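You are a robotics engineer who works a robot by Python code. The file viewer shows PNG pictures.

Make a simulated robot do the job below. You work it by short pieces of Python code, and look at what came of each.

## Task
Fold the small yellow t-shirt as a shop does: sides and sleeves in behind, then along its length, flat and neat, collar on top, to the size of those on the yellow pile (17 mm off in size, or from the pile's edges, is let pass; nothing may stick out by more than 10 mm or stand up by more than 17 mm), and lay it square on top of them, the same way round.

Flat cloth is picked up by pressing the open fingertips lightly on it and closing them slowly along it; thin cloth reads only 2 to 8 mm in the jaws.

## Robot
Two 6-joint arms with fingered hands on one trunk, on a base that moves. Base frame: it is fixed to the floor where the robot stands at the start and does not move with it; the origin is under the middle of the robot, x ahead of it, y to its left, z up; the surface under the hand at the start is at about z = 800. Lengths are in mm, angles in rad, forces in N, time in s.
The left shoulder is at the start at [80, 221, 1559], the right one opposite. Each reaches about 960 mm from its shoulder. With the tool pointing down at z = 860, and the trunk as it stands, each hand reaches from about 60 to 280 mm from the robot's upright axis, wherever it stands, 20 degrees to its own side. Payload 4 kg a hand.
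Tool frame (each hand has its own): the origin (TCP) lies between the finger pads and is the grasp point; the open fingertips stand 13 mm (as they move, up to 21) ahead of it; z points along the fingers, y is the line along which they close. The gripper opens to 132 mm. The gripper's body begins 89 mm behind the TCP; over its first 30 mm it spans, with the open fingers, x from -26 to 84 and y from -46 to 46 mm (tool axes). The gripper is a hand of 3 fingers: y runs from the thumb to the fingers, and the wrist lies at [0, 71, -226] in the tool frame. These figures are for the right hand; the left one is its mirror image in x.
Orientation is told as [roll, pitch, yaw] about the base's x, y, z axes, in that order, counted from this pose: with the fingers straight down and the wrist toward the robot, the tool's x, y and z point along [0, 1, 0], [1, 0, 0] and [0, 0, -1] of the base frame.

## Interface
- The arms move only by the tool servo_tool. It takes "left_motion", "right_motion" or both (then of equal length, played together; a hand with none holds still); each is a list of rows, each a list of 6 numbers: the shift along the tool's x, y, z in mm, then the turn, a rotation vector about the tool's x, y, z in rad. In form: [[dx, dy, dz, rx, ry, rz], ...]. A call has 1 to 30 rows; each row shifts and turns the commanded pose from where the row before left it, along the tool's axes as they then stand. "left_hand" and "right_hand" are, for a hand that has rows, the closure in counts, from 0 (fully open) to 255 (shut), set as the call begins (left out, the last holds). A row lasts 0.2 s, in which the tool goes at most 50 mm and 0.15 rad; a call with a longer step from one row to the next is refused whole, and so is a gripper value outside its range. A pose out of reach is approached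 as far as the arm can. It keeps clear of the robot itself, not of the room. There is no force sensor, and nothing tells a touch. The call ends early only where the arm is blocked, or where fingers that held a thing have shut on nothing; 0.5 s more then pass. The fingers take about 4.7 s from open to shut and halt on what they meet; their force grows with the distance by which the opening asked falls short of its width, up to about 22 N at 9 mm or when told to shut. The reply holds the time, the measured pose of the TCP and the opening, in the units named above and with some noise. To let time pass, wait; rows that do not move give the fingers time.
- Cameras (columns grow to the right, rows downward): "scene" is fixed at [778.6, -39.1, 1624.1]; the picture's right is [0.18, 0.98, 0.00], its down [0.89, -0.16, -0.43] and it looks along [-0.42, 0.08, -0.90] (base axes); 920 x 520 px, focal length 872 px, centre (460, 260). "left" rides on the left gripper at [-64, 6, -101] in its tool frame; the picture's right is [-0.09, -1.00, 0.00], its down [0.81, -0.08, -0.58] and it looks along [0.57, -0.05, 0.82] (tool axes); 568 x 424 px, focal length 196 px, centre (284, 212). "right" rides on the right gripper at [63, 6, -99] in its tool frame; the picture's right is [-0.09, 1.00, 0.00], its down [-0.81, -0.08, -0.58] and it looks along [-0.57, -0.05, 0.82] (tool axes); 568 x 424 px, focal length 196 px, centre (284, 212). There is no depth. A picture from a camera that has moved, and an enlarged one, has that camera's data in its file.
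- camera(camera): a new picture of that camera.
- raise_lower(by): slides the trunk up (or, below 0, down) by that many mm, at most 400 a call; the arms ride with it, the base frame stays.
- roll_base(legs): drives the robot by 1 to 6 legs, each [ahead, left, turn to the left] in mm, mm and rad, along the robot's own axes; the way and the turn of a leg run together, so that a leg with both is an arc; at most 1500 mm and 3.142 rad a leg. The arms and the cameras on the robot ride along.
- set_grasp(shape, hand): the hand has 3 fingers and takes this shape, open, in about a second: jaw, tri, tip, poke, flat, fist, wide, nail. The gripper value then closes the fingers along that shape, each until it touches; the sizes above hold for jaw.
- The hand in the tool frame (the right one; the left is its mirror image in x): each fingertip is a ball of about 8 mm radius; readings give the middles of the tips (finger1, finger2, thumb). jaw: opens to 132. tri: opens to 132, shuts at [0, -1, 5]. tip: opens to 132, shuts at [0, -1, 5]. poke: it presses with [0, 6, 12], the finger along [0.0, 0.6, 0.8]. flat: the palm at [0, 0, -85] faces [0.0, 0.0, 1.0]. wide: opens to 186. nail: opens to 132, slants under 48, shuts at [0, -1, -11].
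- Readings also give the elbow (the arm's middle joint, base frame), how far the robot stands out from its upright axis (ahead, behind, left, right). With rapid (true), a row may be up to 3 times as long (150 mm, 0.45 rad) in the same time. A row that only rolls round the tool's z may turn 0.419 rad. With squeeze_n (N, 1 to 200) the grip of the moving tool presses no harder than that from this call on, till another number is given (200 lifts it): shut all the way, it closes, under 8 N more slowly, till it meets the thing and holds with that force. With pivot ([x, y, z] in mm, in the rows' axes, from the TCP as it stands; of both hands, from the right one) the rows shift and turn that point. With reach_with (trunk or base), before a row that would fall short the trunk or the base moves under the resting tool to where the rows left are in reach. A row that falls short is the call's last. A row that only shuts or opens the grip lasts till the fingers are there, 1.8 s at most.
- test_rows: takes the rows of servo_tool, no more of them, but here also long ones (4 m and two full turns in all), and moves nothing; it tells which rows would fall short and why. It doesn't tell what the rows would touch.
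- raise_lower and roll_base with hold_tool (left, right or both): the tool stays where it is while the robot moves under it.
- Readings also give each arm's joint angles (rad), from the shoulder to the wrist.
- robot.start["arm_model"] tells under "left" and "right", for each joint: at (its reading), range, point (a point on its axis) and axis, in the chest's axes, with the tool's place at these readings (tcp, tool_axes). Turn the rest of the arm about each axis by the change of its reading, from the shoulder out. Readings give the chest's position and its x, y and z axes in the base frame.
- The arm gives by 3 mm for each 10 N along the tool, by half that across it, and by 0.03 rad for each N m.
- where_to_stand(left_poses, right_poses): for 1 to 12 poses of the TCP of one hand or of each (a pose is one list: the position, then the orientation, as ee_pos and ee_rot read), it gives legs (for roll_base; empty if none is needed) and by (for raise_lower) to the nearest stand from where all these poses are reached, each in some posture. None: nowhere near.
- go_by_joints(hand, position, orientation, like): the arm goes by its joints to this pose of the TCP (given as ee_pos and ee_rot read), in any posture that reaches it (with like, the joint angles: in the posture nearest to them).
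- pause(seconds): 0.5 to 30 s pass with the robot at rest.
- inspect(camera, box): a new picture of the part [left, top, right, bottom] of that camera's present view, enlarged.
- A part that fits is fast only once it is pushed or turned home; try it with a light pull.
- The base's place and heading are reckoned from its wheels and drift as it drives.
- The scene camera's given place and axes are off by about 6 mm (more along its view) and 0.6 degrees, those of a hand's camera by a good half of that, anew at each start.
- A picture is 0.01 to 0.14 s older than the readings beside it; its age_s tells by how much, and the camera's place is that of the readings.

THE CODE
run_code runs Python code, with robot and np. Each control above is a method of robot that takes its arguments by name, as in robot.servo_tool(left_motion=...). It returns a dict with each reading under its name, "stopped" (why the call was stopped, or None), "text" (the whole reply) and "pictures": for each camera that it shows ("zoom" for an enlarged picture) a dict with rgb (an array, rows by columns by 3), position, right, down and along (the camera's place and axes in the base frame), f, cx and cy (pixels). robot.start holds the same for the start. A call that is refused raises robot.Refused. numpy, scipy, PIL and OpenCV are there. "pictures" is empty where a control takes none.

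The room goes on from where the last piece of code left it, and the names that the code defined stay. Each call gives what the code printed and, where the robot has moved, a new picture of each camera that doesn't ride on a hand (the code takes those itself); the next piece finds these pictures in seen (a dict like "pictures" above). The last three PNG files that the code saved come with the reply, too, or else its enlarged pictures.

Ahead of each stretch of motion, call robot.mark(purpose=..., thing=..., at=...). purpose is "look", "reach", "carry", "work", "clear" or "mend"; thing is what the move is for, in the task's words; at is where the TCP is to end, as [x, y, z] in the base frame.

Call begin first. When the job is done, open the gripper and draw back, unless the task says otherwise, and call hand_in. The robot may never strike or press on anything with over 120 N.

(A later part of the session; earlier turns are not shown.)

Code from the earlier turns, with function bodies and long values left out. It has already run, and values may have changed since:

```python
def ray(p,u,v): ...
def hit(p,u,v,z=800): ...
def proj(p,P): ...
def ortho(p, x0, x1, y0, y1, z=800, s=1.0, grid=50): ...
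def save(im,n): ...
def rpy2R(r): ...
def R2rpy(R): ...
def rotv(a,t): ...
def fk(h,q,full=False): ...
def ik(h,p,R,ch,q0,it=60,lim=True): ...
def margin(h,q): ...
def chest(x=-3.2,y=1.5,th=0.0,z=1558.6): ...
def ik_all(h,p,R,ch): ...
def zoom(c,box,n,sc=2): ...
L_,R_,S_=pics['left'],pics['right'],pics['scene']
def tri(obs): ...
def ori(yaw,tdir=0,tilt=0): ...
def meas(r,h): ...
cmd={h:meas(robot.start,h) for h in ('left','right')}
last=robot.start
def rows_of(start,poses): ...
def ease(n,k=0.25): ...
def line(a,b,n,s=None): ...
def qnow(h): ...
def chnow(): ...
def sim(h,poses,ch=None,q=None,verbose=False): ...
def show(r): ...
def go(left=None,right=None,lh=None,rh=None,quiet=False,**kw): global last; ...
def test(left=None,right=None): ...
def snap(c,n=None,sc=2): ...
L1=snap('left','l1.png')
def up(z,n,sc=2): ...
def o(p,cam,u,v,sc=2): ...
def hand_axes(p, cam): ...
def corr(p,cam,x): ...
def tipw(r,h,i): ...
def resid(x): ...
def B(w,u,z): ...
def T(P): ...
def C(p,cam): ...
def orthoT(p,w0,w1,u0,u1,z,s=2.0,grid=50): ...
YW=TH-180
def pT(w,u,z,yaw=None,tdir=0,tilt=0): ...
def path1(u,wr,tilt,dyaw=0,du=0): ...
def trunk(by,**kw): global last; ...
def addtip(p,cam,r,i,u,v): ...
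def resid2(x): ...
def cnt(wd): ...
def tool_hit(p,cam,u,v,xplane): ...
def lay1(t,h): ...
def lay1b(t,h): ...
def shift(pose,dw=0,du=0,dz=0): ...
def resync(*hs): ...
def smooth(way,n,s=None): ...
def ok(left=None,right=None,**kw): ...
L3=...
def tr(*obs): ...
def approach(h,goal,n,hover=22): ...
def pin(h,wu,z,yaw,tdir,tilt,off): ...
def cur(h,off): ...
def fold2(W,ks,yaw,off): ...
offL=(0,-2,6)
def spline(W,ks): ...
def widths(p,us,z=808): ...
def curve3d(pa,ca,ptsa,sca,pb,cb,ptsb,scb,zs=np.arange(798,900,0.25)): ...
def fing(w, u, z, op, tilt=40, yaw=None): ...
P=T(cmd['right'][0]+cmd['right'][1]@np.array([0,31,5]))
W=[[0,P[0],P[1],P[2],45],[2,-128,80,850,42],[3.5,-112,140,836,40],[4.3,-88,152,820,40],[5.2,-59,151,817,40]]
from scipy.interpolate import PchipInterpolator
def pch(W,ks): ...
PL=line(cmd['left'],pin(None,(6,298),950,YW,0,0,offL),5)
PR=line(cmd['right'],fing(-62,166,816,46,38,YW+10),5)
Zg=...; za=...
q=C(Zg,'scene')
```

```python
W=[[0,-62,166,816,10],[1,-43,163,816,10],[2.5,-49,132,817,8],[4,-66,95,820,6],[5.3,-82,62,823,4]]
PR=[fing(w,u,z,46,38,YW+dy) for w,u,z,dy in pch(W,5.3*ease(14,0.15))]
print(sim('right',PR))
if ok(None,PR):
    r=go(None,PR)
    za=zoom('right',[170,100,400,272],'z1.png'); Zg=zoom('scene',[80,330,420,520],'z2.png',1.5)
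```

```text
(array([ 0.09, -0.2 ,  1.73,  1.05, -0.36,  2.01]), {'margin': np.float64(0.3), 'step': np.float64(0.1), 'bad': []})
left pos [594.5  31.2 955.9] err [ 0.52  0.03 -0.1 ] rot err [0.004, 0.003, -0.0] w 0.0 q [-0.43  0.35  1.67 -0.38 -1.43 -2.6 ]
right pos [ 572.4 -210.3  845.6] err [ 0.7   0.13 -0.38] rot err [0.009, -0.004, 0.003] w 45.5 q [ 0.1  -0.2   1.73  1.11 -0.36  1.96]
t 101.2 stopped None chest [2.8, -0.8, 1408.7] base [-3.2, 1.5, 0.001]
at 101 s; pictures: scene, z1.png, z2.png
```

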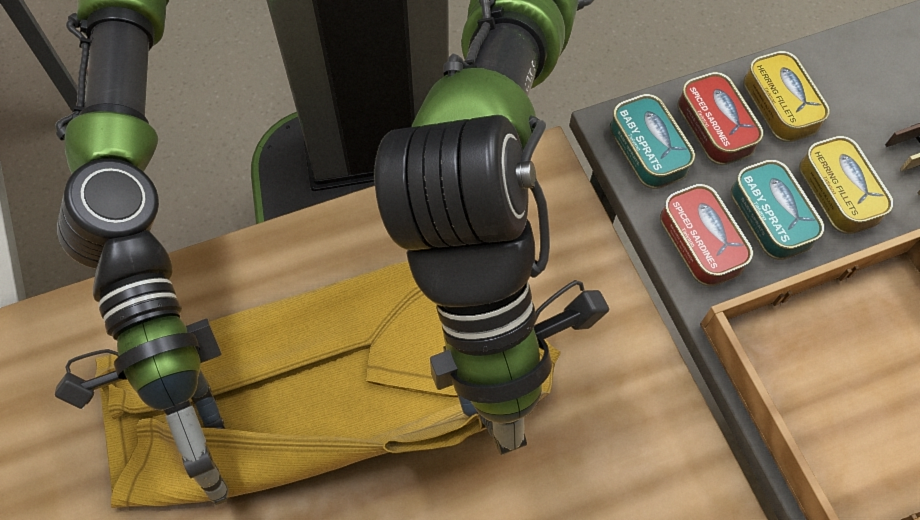

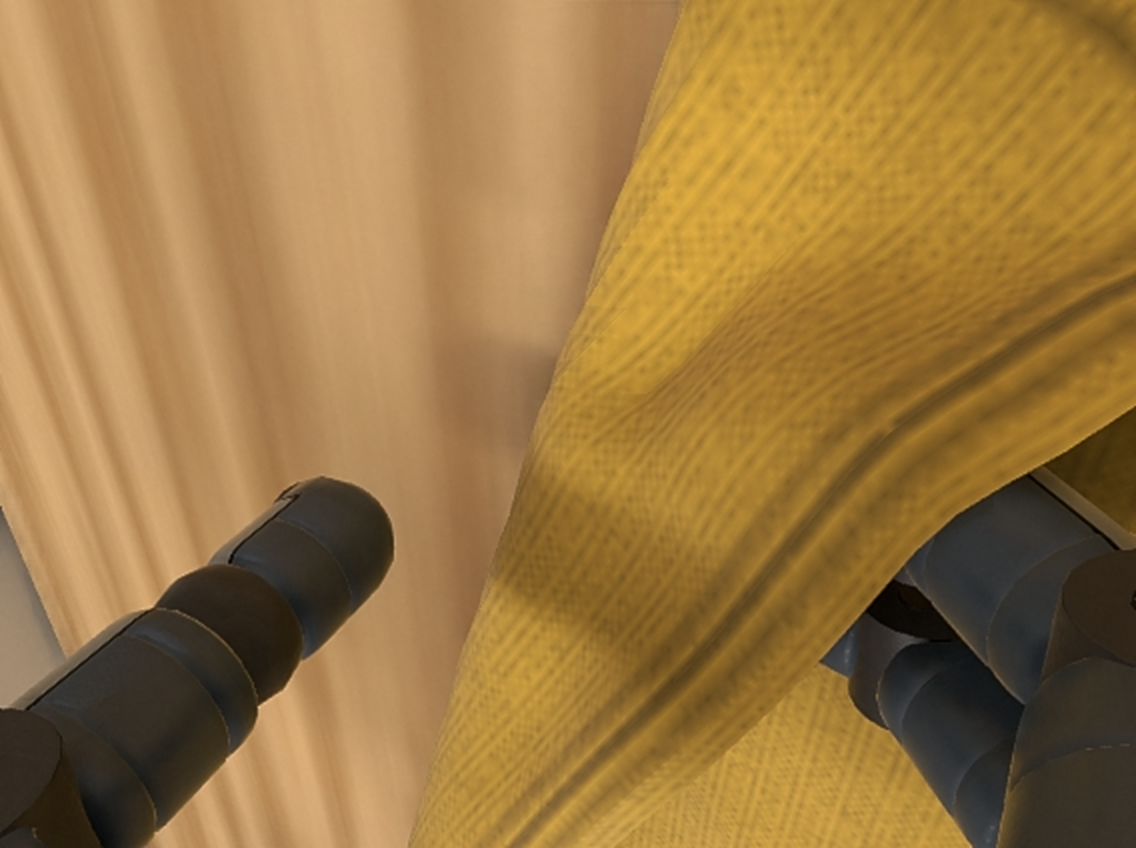

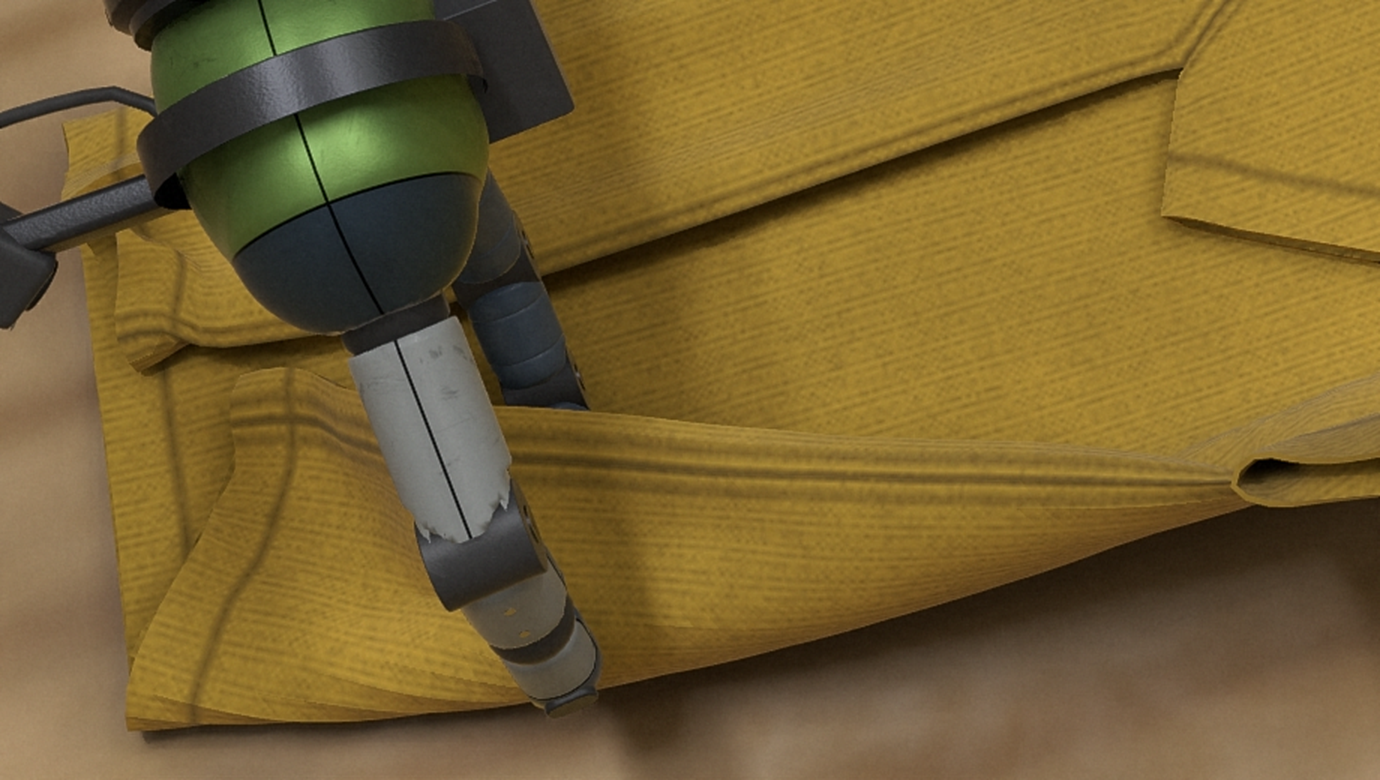

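```python
n=8; s=ease(n)
ops=np.maximum(46-5.6*np.arange(1,n+1),22)
PR=[fing(-82-19*t,62-44*t,823+4*t,op,38,YW+4) for t,op in zip(s,ops)]
if ok(None,PR):
    r=go(None,PR,rh=cnt(22))
    za=zoom('right',[170,100,400,272],'z1.png')
    Zg=zoom('scene',[80,330,420,520],'z2.png',1.5)
```

```text
left pos [594.6  31.1 955.9] err [ 0.62 -0.07 -0.1 ] rot err [0.004, 0.003, -0.0] w 0.0 q [-0.43  0.35  1.67 -0.38 -1.43 -2.6 ]
right pos [ 551.9 -259.5  842.5] err [ 0.24  0.09 -0.11] rot err [0.009, -0.004, 0.003] w 21.8 q [ 0.28 -0.23  1.74  1.26 -0.52  1.77]
t 103.1 stopped None chest [2.8, -0.9, 1408.7] base [-3.2, 1.5, 0.001]
at 103 s; pictures: scene, z1.png, z2.png
```

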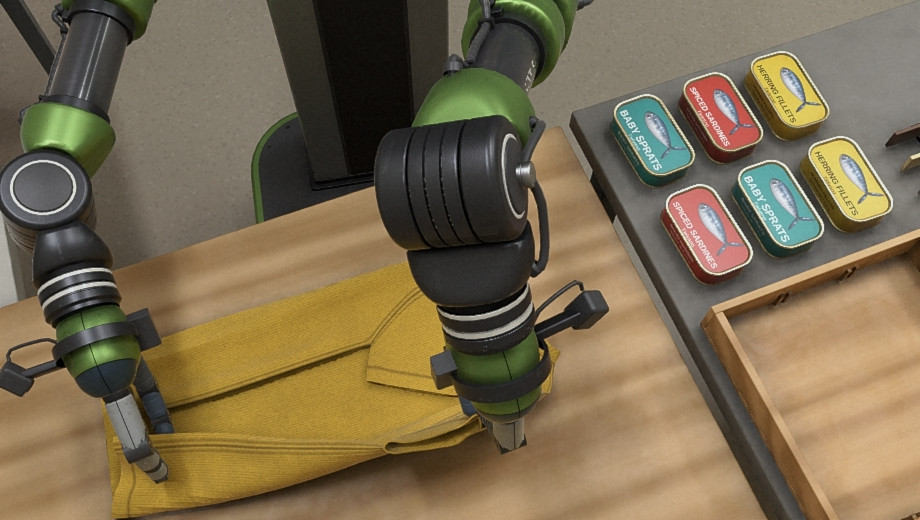

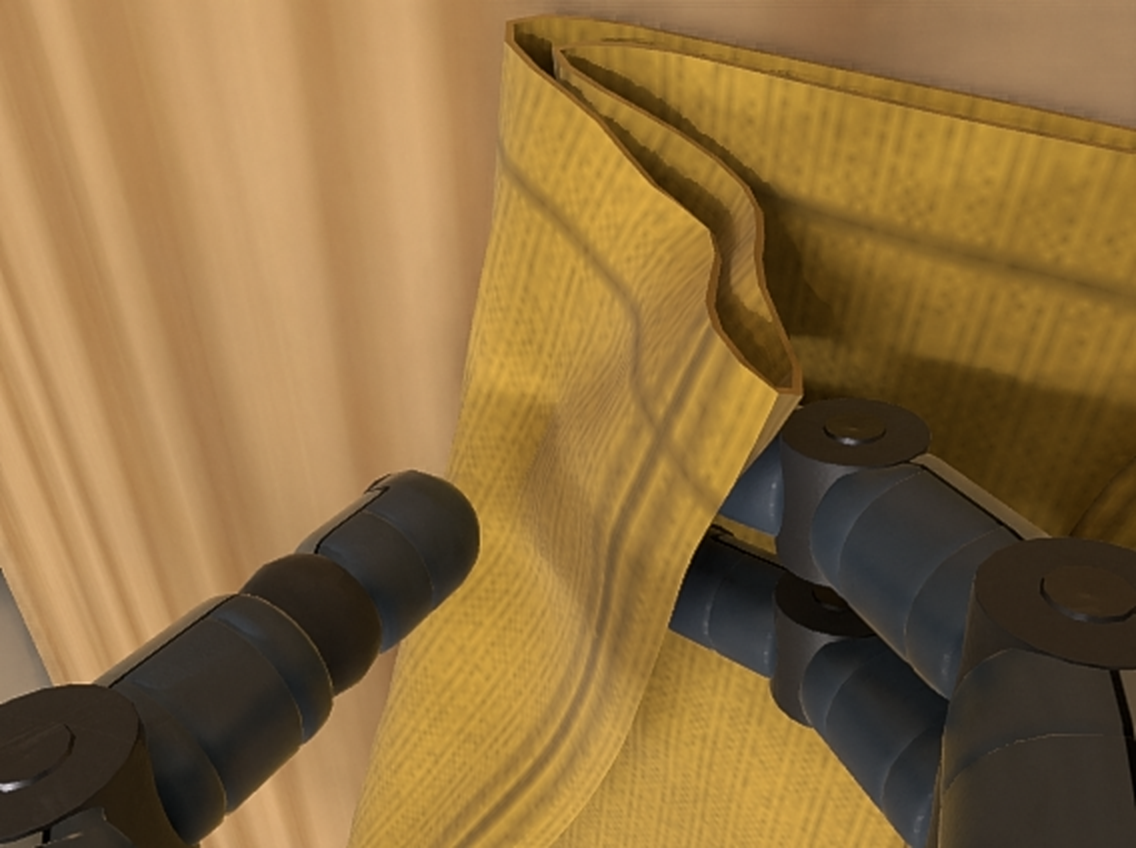

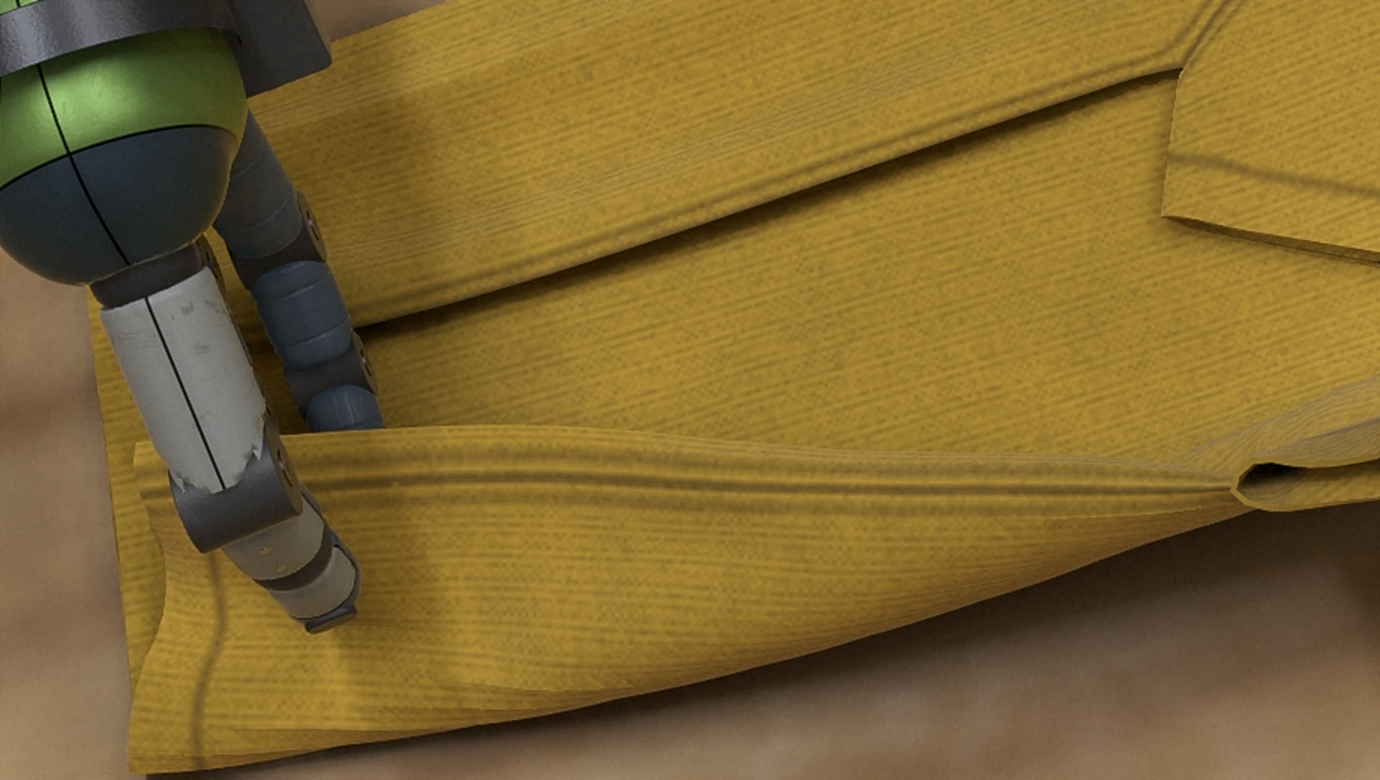

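```python
r=go(None,[fing(-101+2*t,18,827+2*t,22*(1-t),38) for t in (0.25,0.5,0.75,1,1)],rh=255,squeeze_n=10)
print(r['right_fingertips'])
offR=(0,0,5)
P=T(cmd['right'][0]+cmd['right'][1]@np.array(offR)); print(P)
robot.mark(purpose='work',thing='yellow t-shirt, fold second side and sleeve onto the back',at=[float(v) for v in B(-165,308,832)])
s=ease(9)
PR=[pin(None,(w,u),z,YW+4,0,t,offR) for w,u,z,t in pch([[0,P[0],P[1],P[2],38],[1,-72,6,848,24],[2,-46,-7,852,12]],2*s)]
PL=line(cmd['left'],pin(None,(-20,299),944,YW,0,3,offL),9)
if ok(PL,PR):
    r=go(PL,PR)
    za=zoom('right',[170,100,400,272],'z1.png')
    S4=snap('scene'); save(orthoT(C(S4,'scene'),-260,40,-70,430,806,s=2.4),'o1.png'); print(widths(S4,[370,340,250,180,100,30]))
```

```text
left pos [594.5  31.1 955.9] err [ 0.52 -0.07 -0.1 ] rot err [0.004, 0.003, -0.0] w 0.0 q [-0.43  0.35  1.67 -0.38 -1.43 -2.6 ]
right pos [ 546.  -261.2  837.5] err [ 0.75  0.33 -0.35] rot err [0.009, -0.004, 0.003] w 0.0 q [ 0.29 -0.24  1.74  1.29 -0.52  1.74]
t 104.8 stopped None chest [2.7, -0.9, 1408.7] base [-3.2, 1.5, 0.001]
[[12.1, 7.8, 7.2], [-12.9, 5.5, 6.2], [-0.8, -7.6, 6.4]]
[-92.71  18.56 833.91]
left pos [568.3  27.  949.7] err [ 0.39 -0.49 -0.19] rot err [-0.003, 0.008, -0.001] w 0.0 q [-0.47  0.26  1.77 -0.42 -1.41 -2.56]
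right pos [ 598.1 -277.7  856.5] err [ 0.34  0.35 -0.39] rot err [0.004, 0.001, 0.001] w 0.0 q [ 0.2   0.08  1.68  0.43 -0.94  2.58]
t 107.2 stopped None chest [3.2, -0.9, 1408.7] base [-3.2, 1.5, 0.001]
[(370, -70.5, -17.0, 53.5), (340, -29.0, -7.0, 22.0), (250, -205.5, -26.0, 179.5), (180, -208.5, -33.0, 175.5), (100, -213.0, -32.0, 181.0), (30, -215.0, -35.0, 180.0)]
at 107 s; pictures: scene, z1.png, o1.png
```

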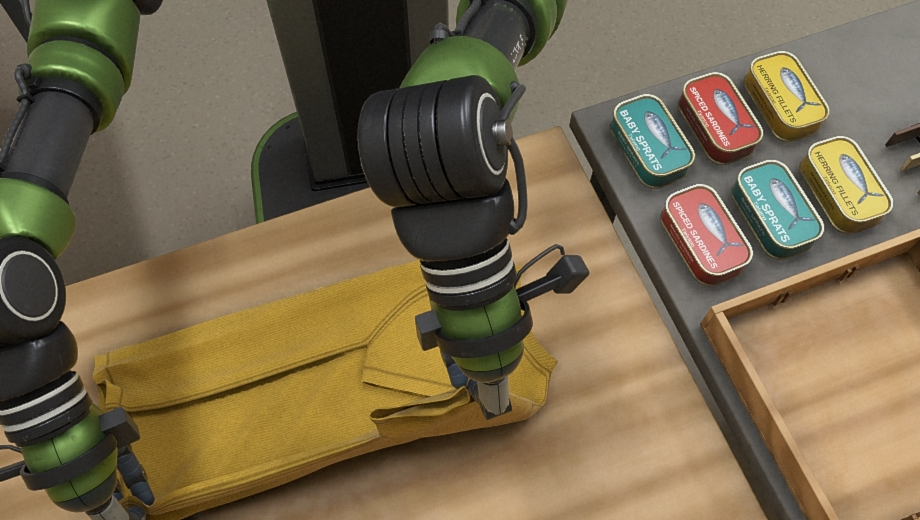

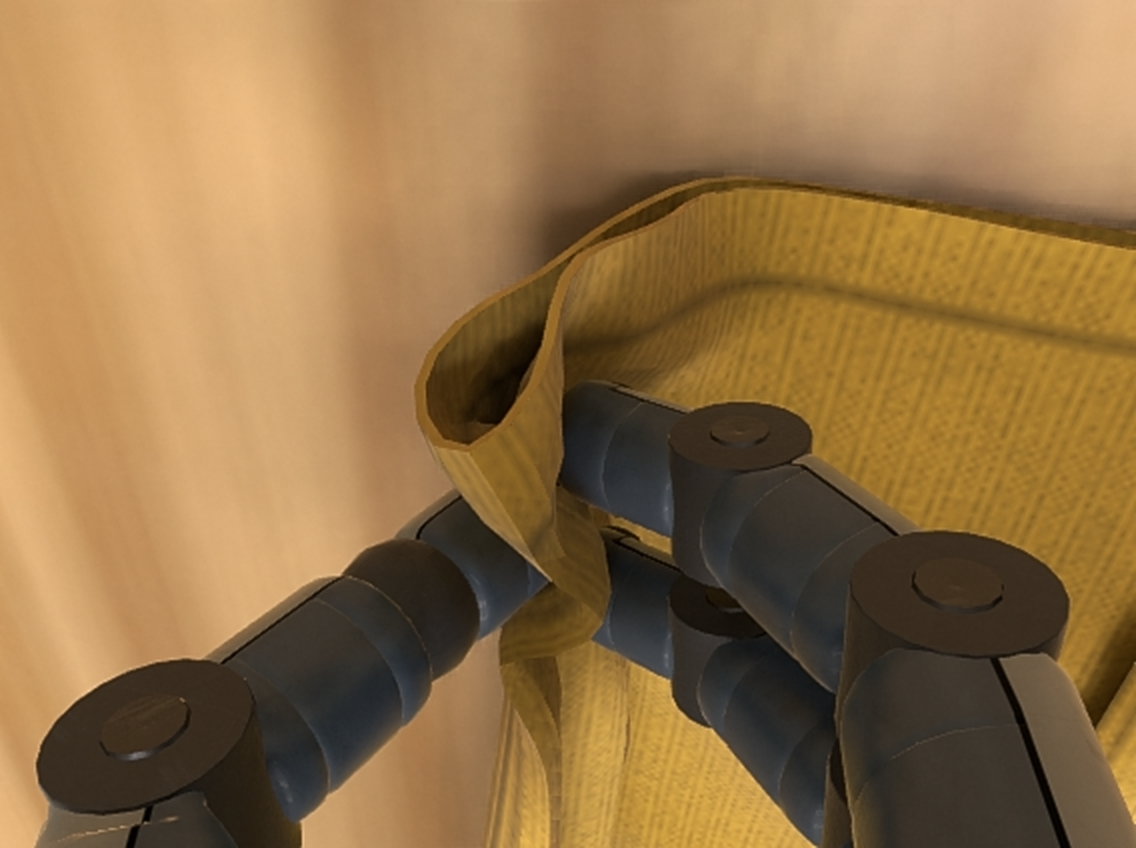

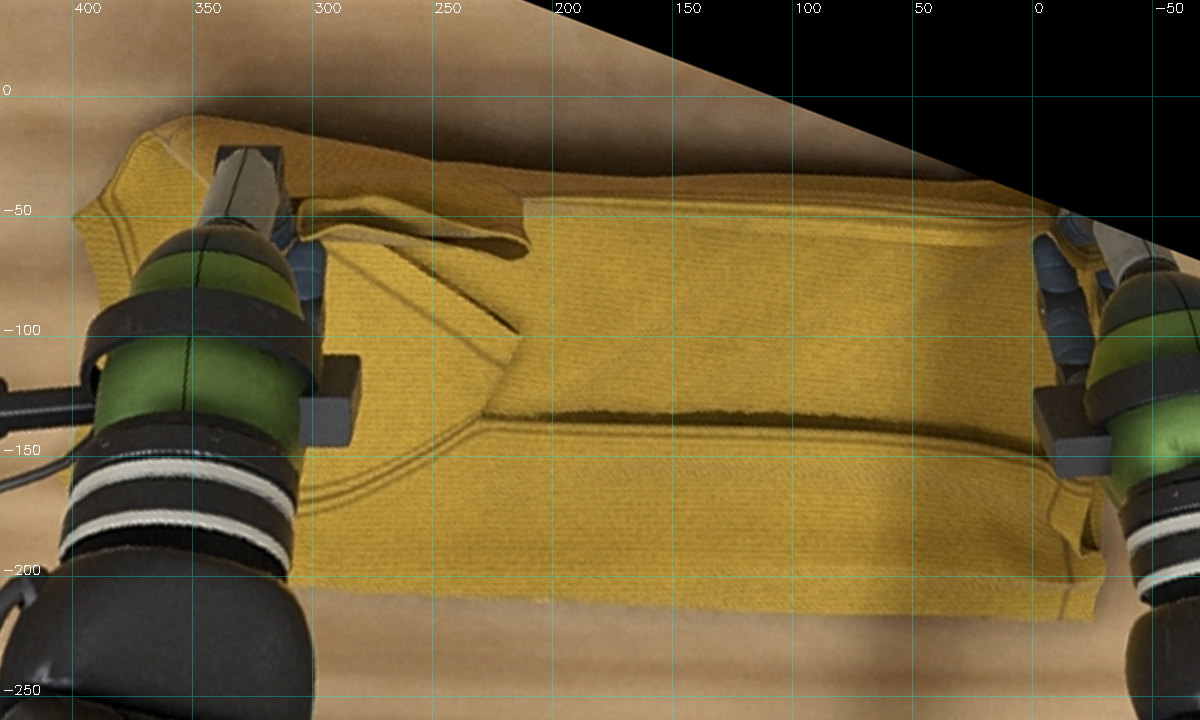

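```python
ks=4*ease(16)
PL=[pin(None,(w,u),z,YW,0,t,offL) for w,u,z,t in spline([[0,-20,299,944,3],[1,-64,298,925,11],[2,-106,299,893,22],[3,-135,301,860,33],[4,-152,303,840,40]],ks)]
PR=[pin(None,(w,u),z,YW+4,0,t,offR) for w,u,z,t in spline([[0,-46,-7,852,12],[1,-58,-4,850,19],[2,-70,-3,842,27],[3,-79,-3,832,36],[4,-84,-3,824,42]],ks)]
if ok(PL,PR):
    r=go(PL,PR)
    za=zoom('right',[170,100,400,272],'z1.png')
    S4=snap('scene'); save(orthoT(C(S4,'scene'),-260,40,-70,430,806,s=2.4),'o1.png'); print(widths(S4,[365,340,250,180,100,40]))
```

```text
left pos [434.2   7.1 843.8] err [-0.06 -0.41  0.49] rot err [-0.001, 0.007, -0.001] w 0.0 q [-1.   -0.22  1.72 -1.4  -1.17 -1.57]
right pos [ 557.3 -280.5  827.1] err [-0.08  0.75 -0.62] rot err [0.005, -0.001, -0.001] w 0.0 q [ 0.35 -0.2   1.63  1.54 -0.57  1.48]
t 111.0 stopped None chest [1.5, -0.6, 1408.7] base [-3.2, 1.5, 0.001]
[(365, -201.0, -15.5, 185.5), (340, -202.5, -17.0, 185.5), (250, -205.5, -28.0, 177.5), (180, -208.5, -32.5, 176.0), (100, -213.5, -34.0, 179.5), (40, -213.5, -38.0, 175.5)]
at 111 s; pictures: scene, z1.png, o1.png
```

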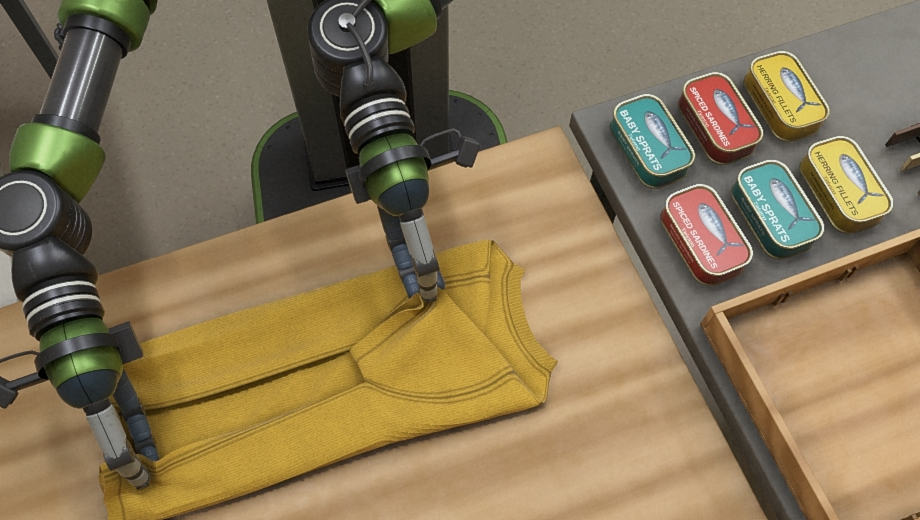

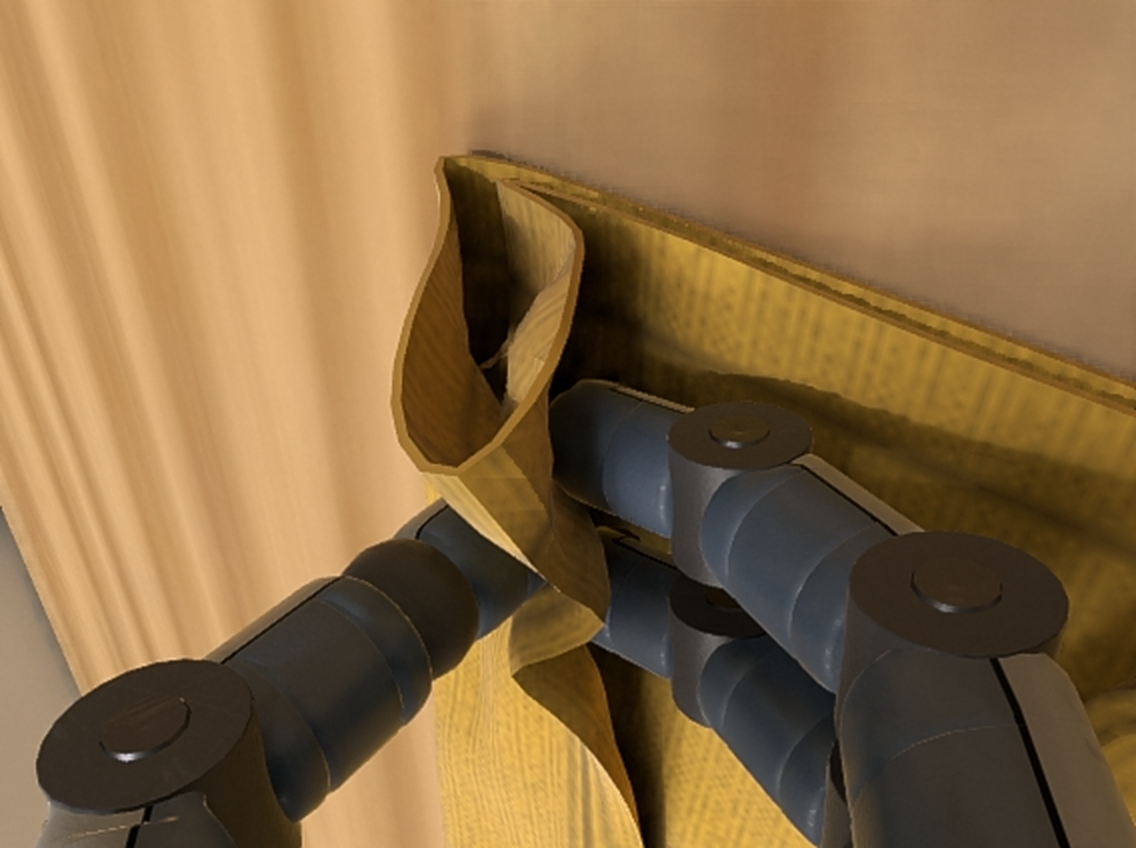

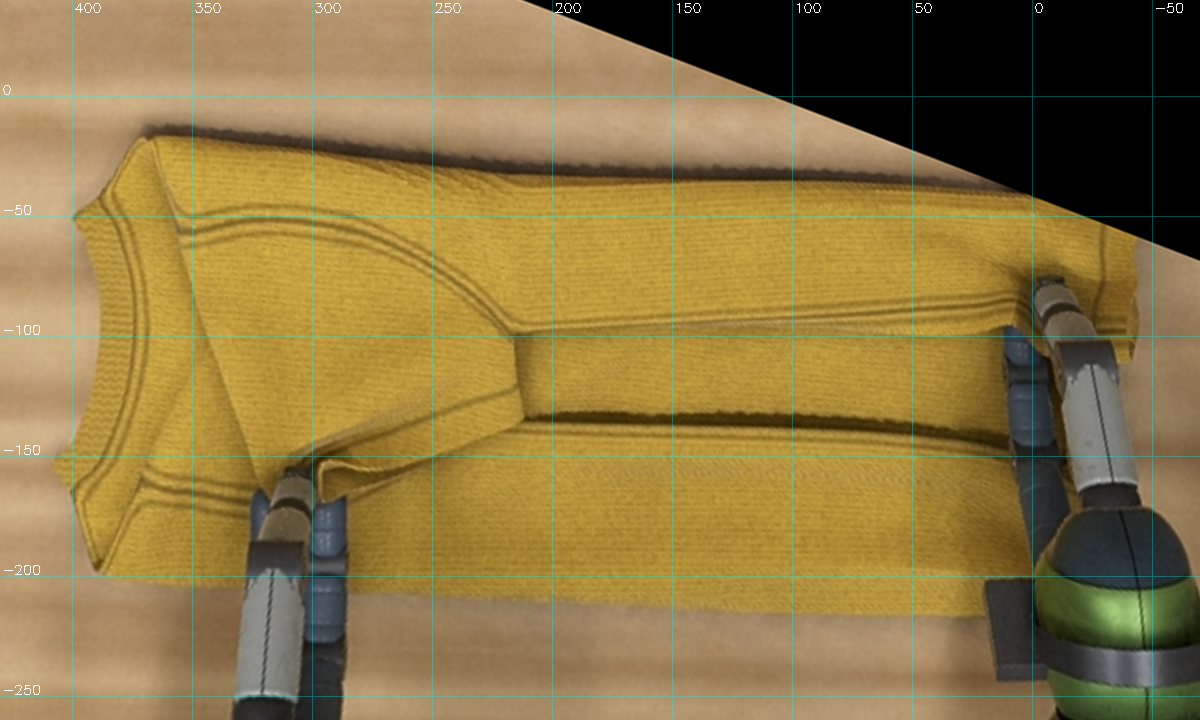

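```python
gL=pin(None,(-161,306),828,YW,0,42,offL); gR=pin(None,(-89,-2),822,YW+4,0,43,offR)
PL=line(cmd['left'],gL,4); PR=line(cmd['right'],gR,4)
stL=[(0,2),(-2,4.5),(-6,7),(-11,10),(-16,14),(-20,22),(-21,36),(-20,52)]
stR=[(-1,2),(-3,4),(-7,6.5),(-13,9),(-20,13),(-25,21),(-27,35),(-26,52)]
PL2=[shift(gL,a_,0,b_) for a_,b_ in stL]; PR2=[shift(gR,a_,0,b_) for a_,b_ in stR]
if ok(PL+PL2,PR+PR2):
    r=go(PL,PR,quiet=True)
    robot.mark(purpose='clear',thing='yellow t-shirt, second side fold',at=[float(v) for v in PL2[-1][0]])
    r=go(PL2,PR2,lh=cnt(22),rh=cnt(22))
    za=zoom('right',[250,110,520,310],'z1.png'); zb=zoom('left',[150,20,430,280],'z2.png')
    S4=snap('scene'); save(orthoT(C(S4,'scene'),-260,40,-70,430,806,s=2.4),'o1.png'); print(widths(S4,[365,340,250,180,100,40]))
```

```text
left pos [405.    5.1 883.6] err [-0.07 -0.21  0.48] rot err [-0.005, 0.008, -0.003] w 22.0 q [-1.11 -0.27  1.86 -1.41 -1.29 -1.63]
right pos [ 527.  -285.2  877.5] err [ 0.37  0.57 -0.16] rot err [0.001, 0.003, 0.001] w 23.0 q [ 0.41 -0.3   1.85  1.38 -0.64  1.67]
t 114.8 stopped None chest [1.3, -0.5, 1408.7] base [-3.2, 1.5, 0.001]
[(365, -201.0, -17.5, 183.5), (340, -202.5, -19.0, 183.5), (250, -205.5, -30.0, 175.5), (180, -208.5, -34.0, 174.5), (100, -213.5, -39.0, 174.5), (40, -214.0, -43.0, 171.0)]
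at 115 s; pictures: scene, z1.png, z2.png, o1.png
```

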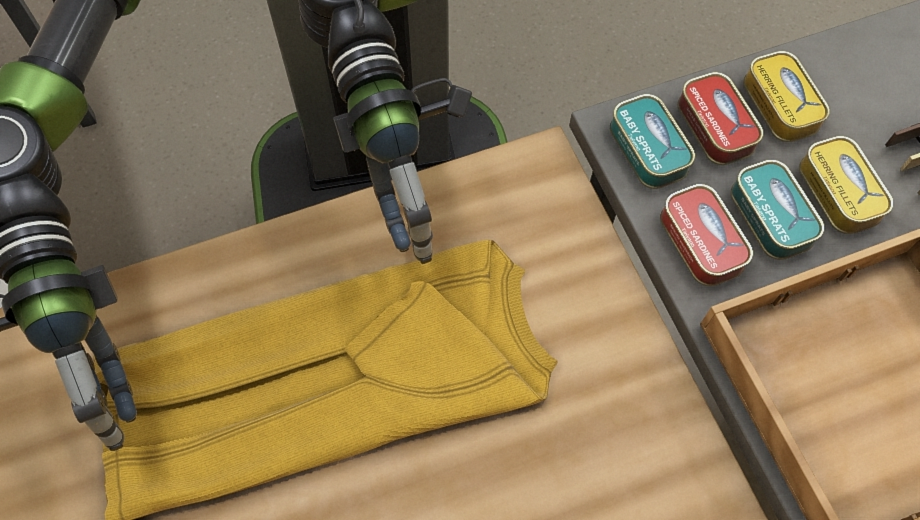

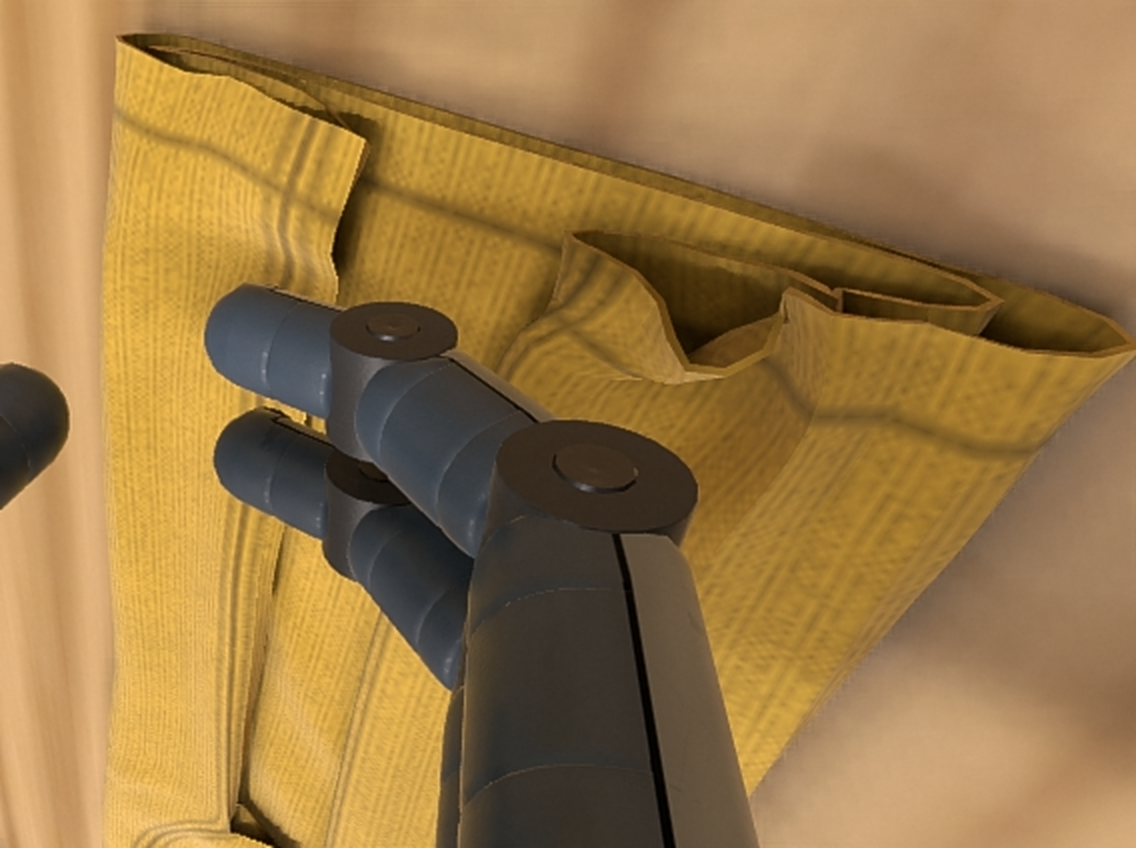

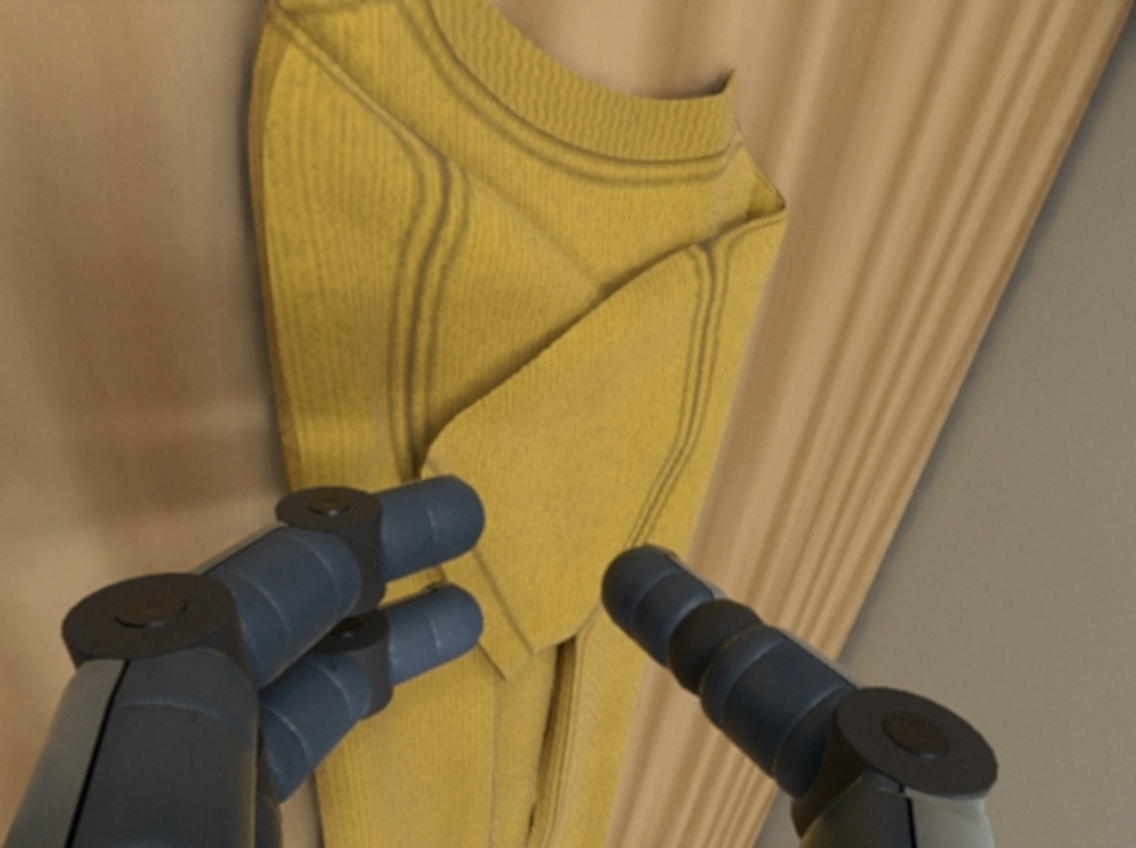

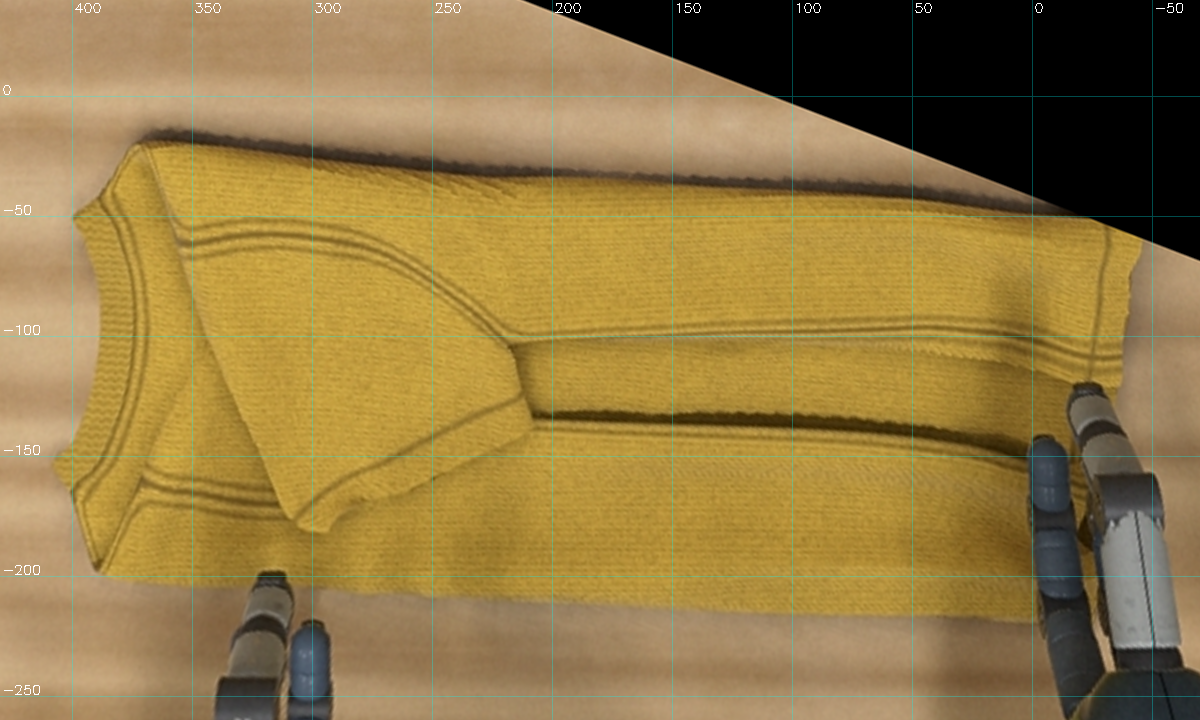

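```python
print('base',T([*last['robot x, y, heading'][:2],0]))
qL1=C(L1,'left'); qR=C(R_,'right'); qL3=C(L3,'left'); qS=C(S4,'scene')
for nm,q,pts in (('L1 basket',qL1,[(190,457),(150,507),(30,503),(160,412),(40,405)]),('R0 basket',qR,[(100,515),(115,527),(255,447),(290,482),(175,470)]),('L3 basket',qL3,[(150,465),(118,512),(115,402),(35,398)])):
    for z in (0,200): print(nm,z,[T(hit(q,u/2,v/2,z))[:2].round().tolist() for u,v in pts])
print('white leg A foot',T(hit(qS,89,125,0)), 'top',T(hit(qS,0,0,500)))
print('L1 legs',[T(hit(qL1,u/2,v/2,0)).round() for u,v in ((155,345),(218,468))])
print('R0 leg foot',T(hit(qR,205/2,392/2,0)))
pl=snap('left','z1.png'); pr=snap('right','z2.png'); zs=zoom('scene',[540,100,700,300],'z3.png',1.2)
```

```text
base [-589.    374.55    0.  ]
L1 basket 0 [[-1279.0, -624.0], [-1573.0, -925.0], [-2063.0, -946.0], [-1290.0, -419.0], [-1693.0, -427.0]]
L1 basket 200 [[-1044.0, -437.0], [-1287.0, -685.0], [-1692.0, -703.0], [-1053.0, -267.0], [-1386.0, -273.0]]
R0 basket 0 [[-2101.0, -531.0], [-2108.0, -603.0], [-1271.0, -404.0], [-1263.0, -576.0], [-1622.0, -418.0]]
R0 basket 200 [[-1703.0, -408.0], [-1708.0, -465.0], [-1031.0, -305.0], [-1024.0, -443.0], [-1315.0, -316.0]]
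L3 basket 0 [[-1375.0, -673.0], [-1628.0, -942.0], [-1350.0, -405.0], [-1597.0, -414.0]]
L3 basket 200 [[-1109.0, -474.0], [-1315.0, -693.0], [-1089.0, -257.0], [-1289.0, -264.0]]
white leg A foot [-1150.99  -157.31    -0.  ] top [-1043.68  -136.87   500.  ]
L1 legs [array([-1179.,  -156.,     0.]), array([-1195.,  -672.,     0.])]
R0 leg foot [-1266.65  -180.45     0.  ]
at 115 s; pictures: z1.png, z2.png, z3.png
```

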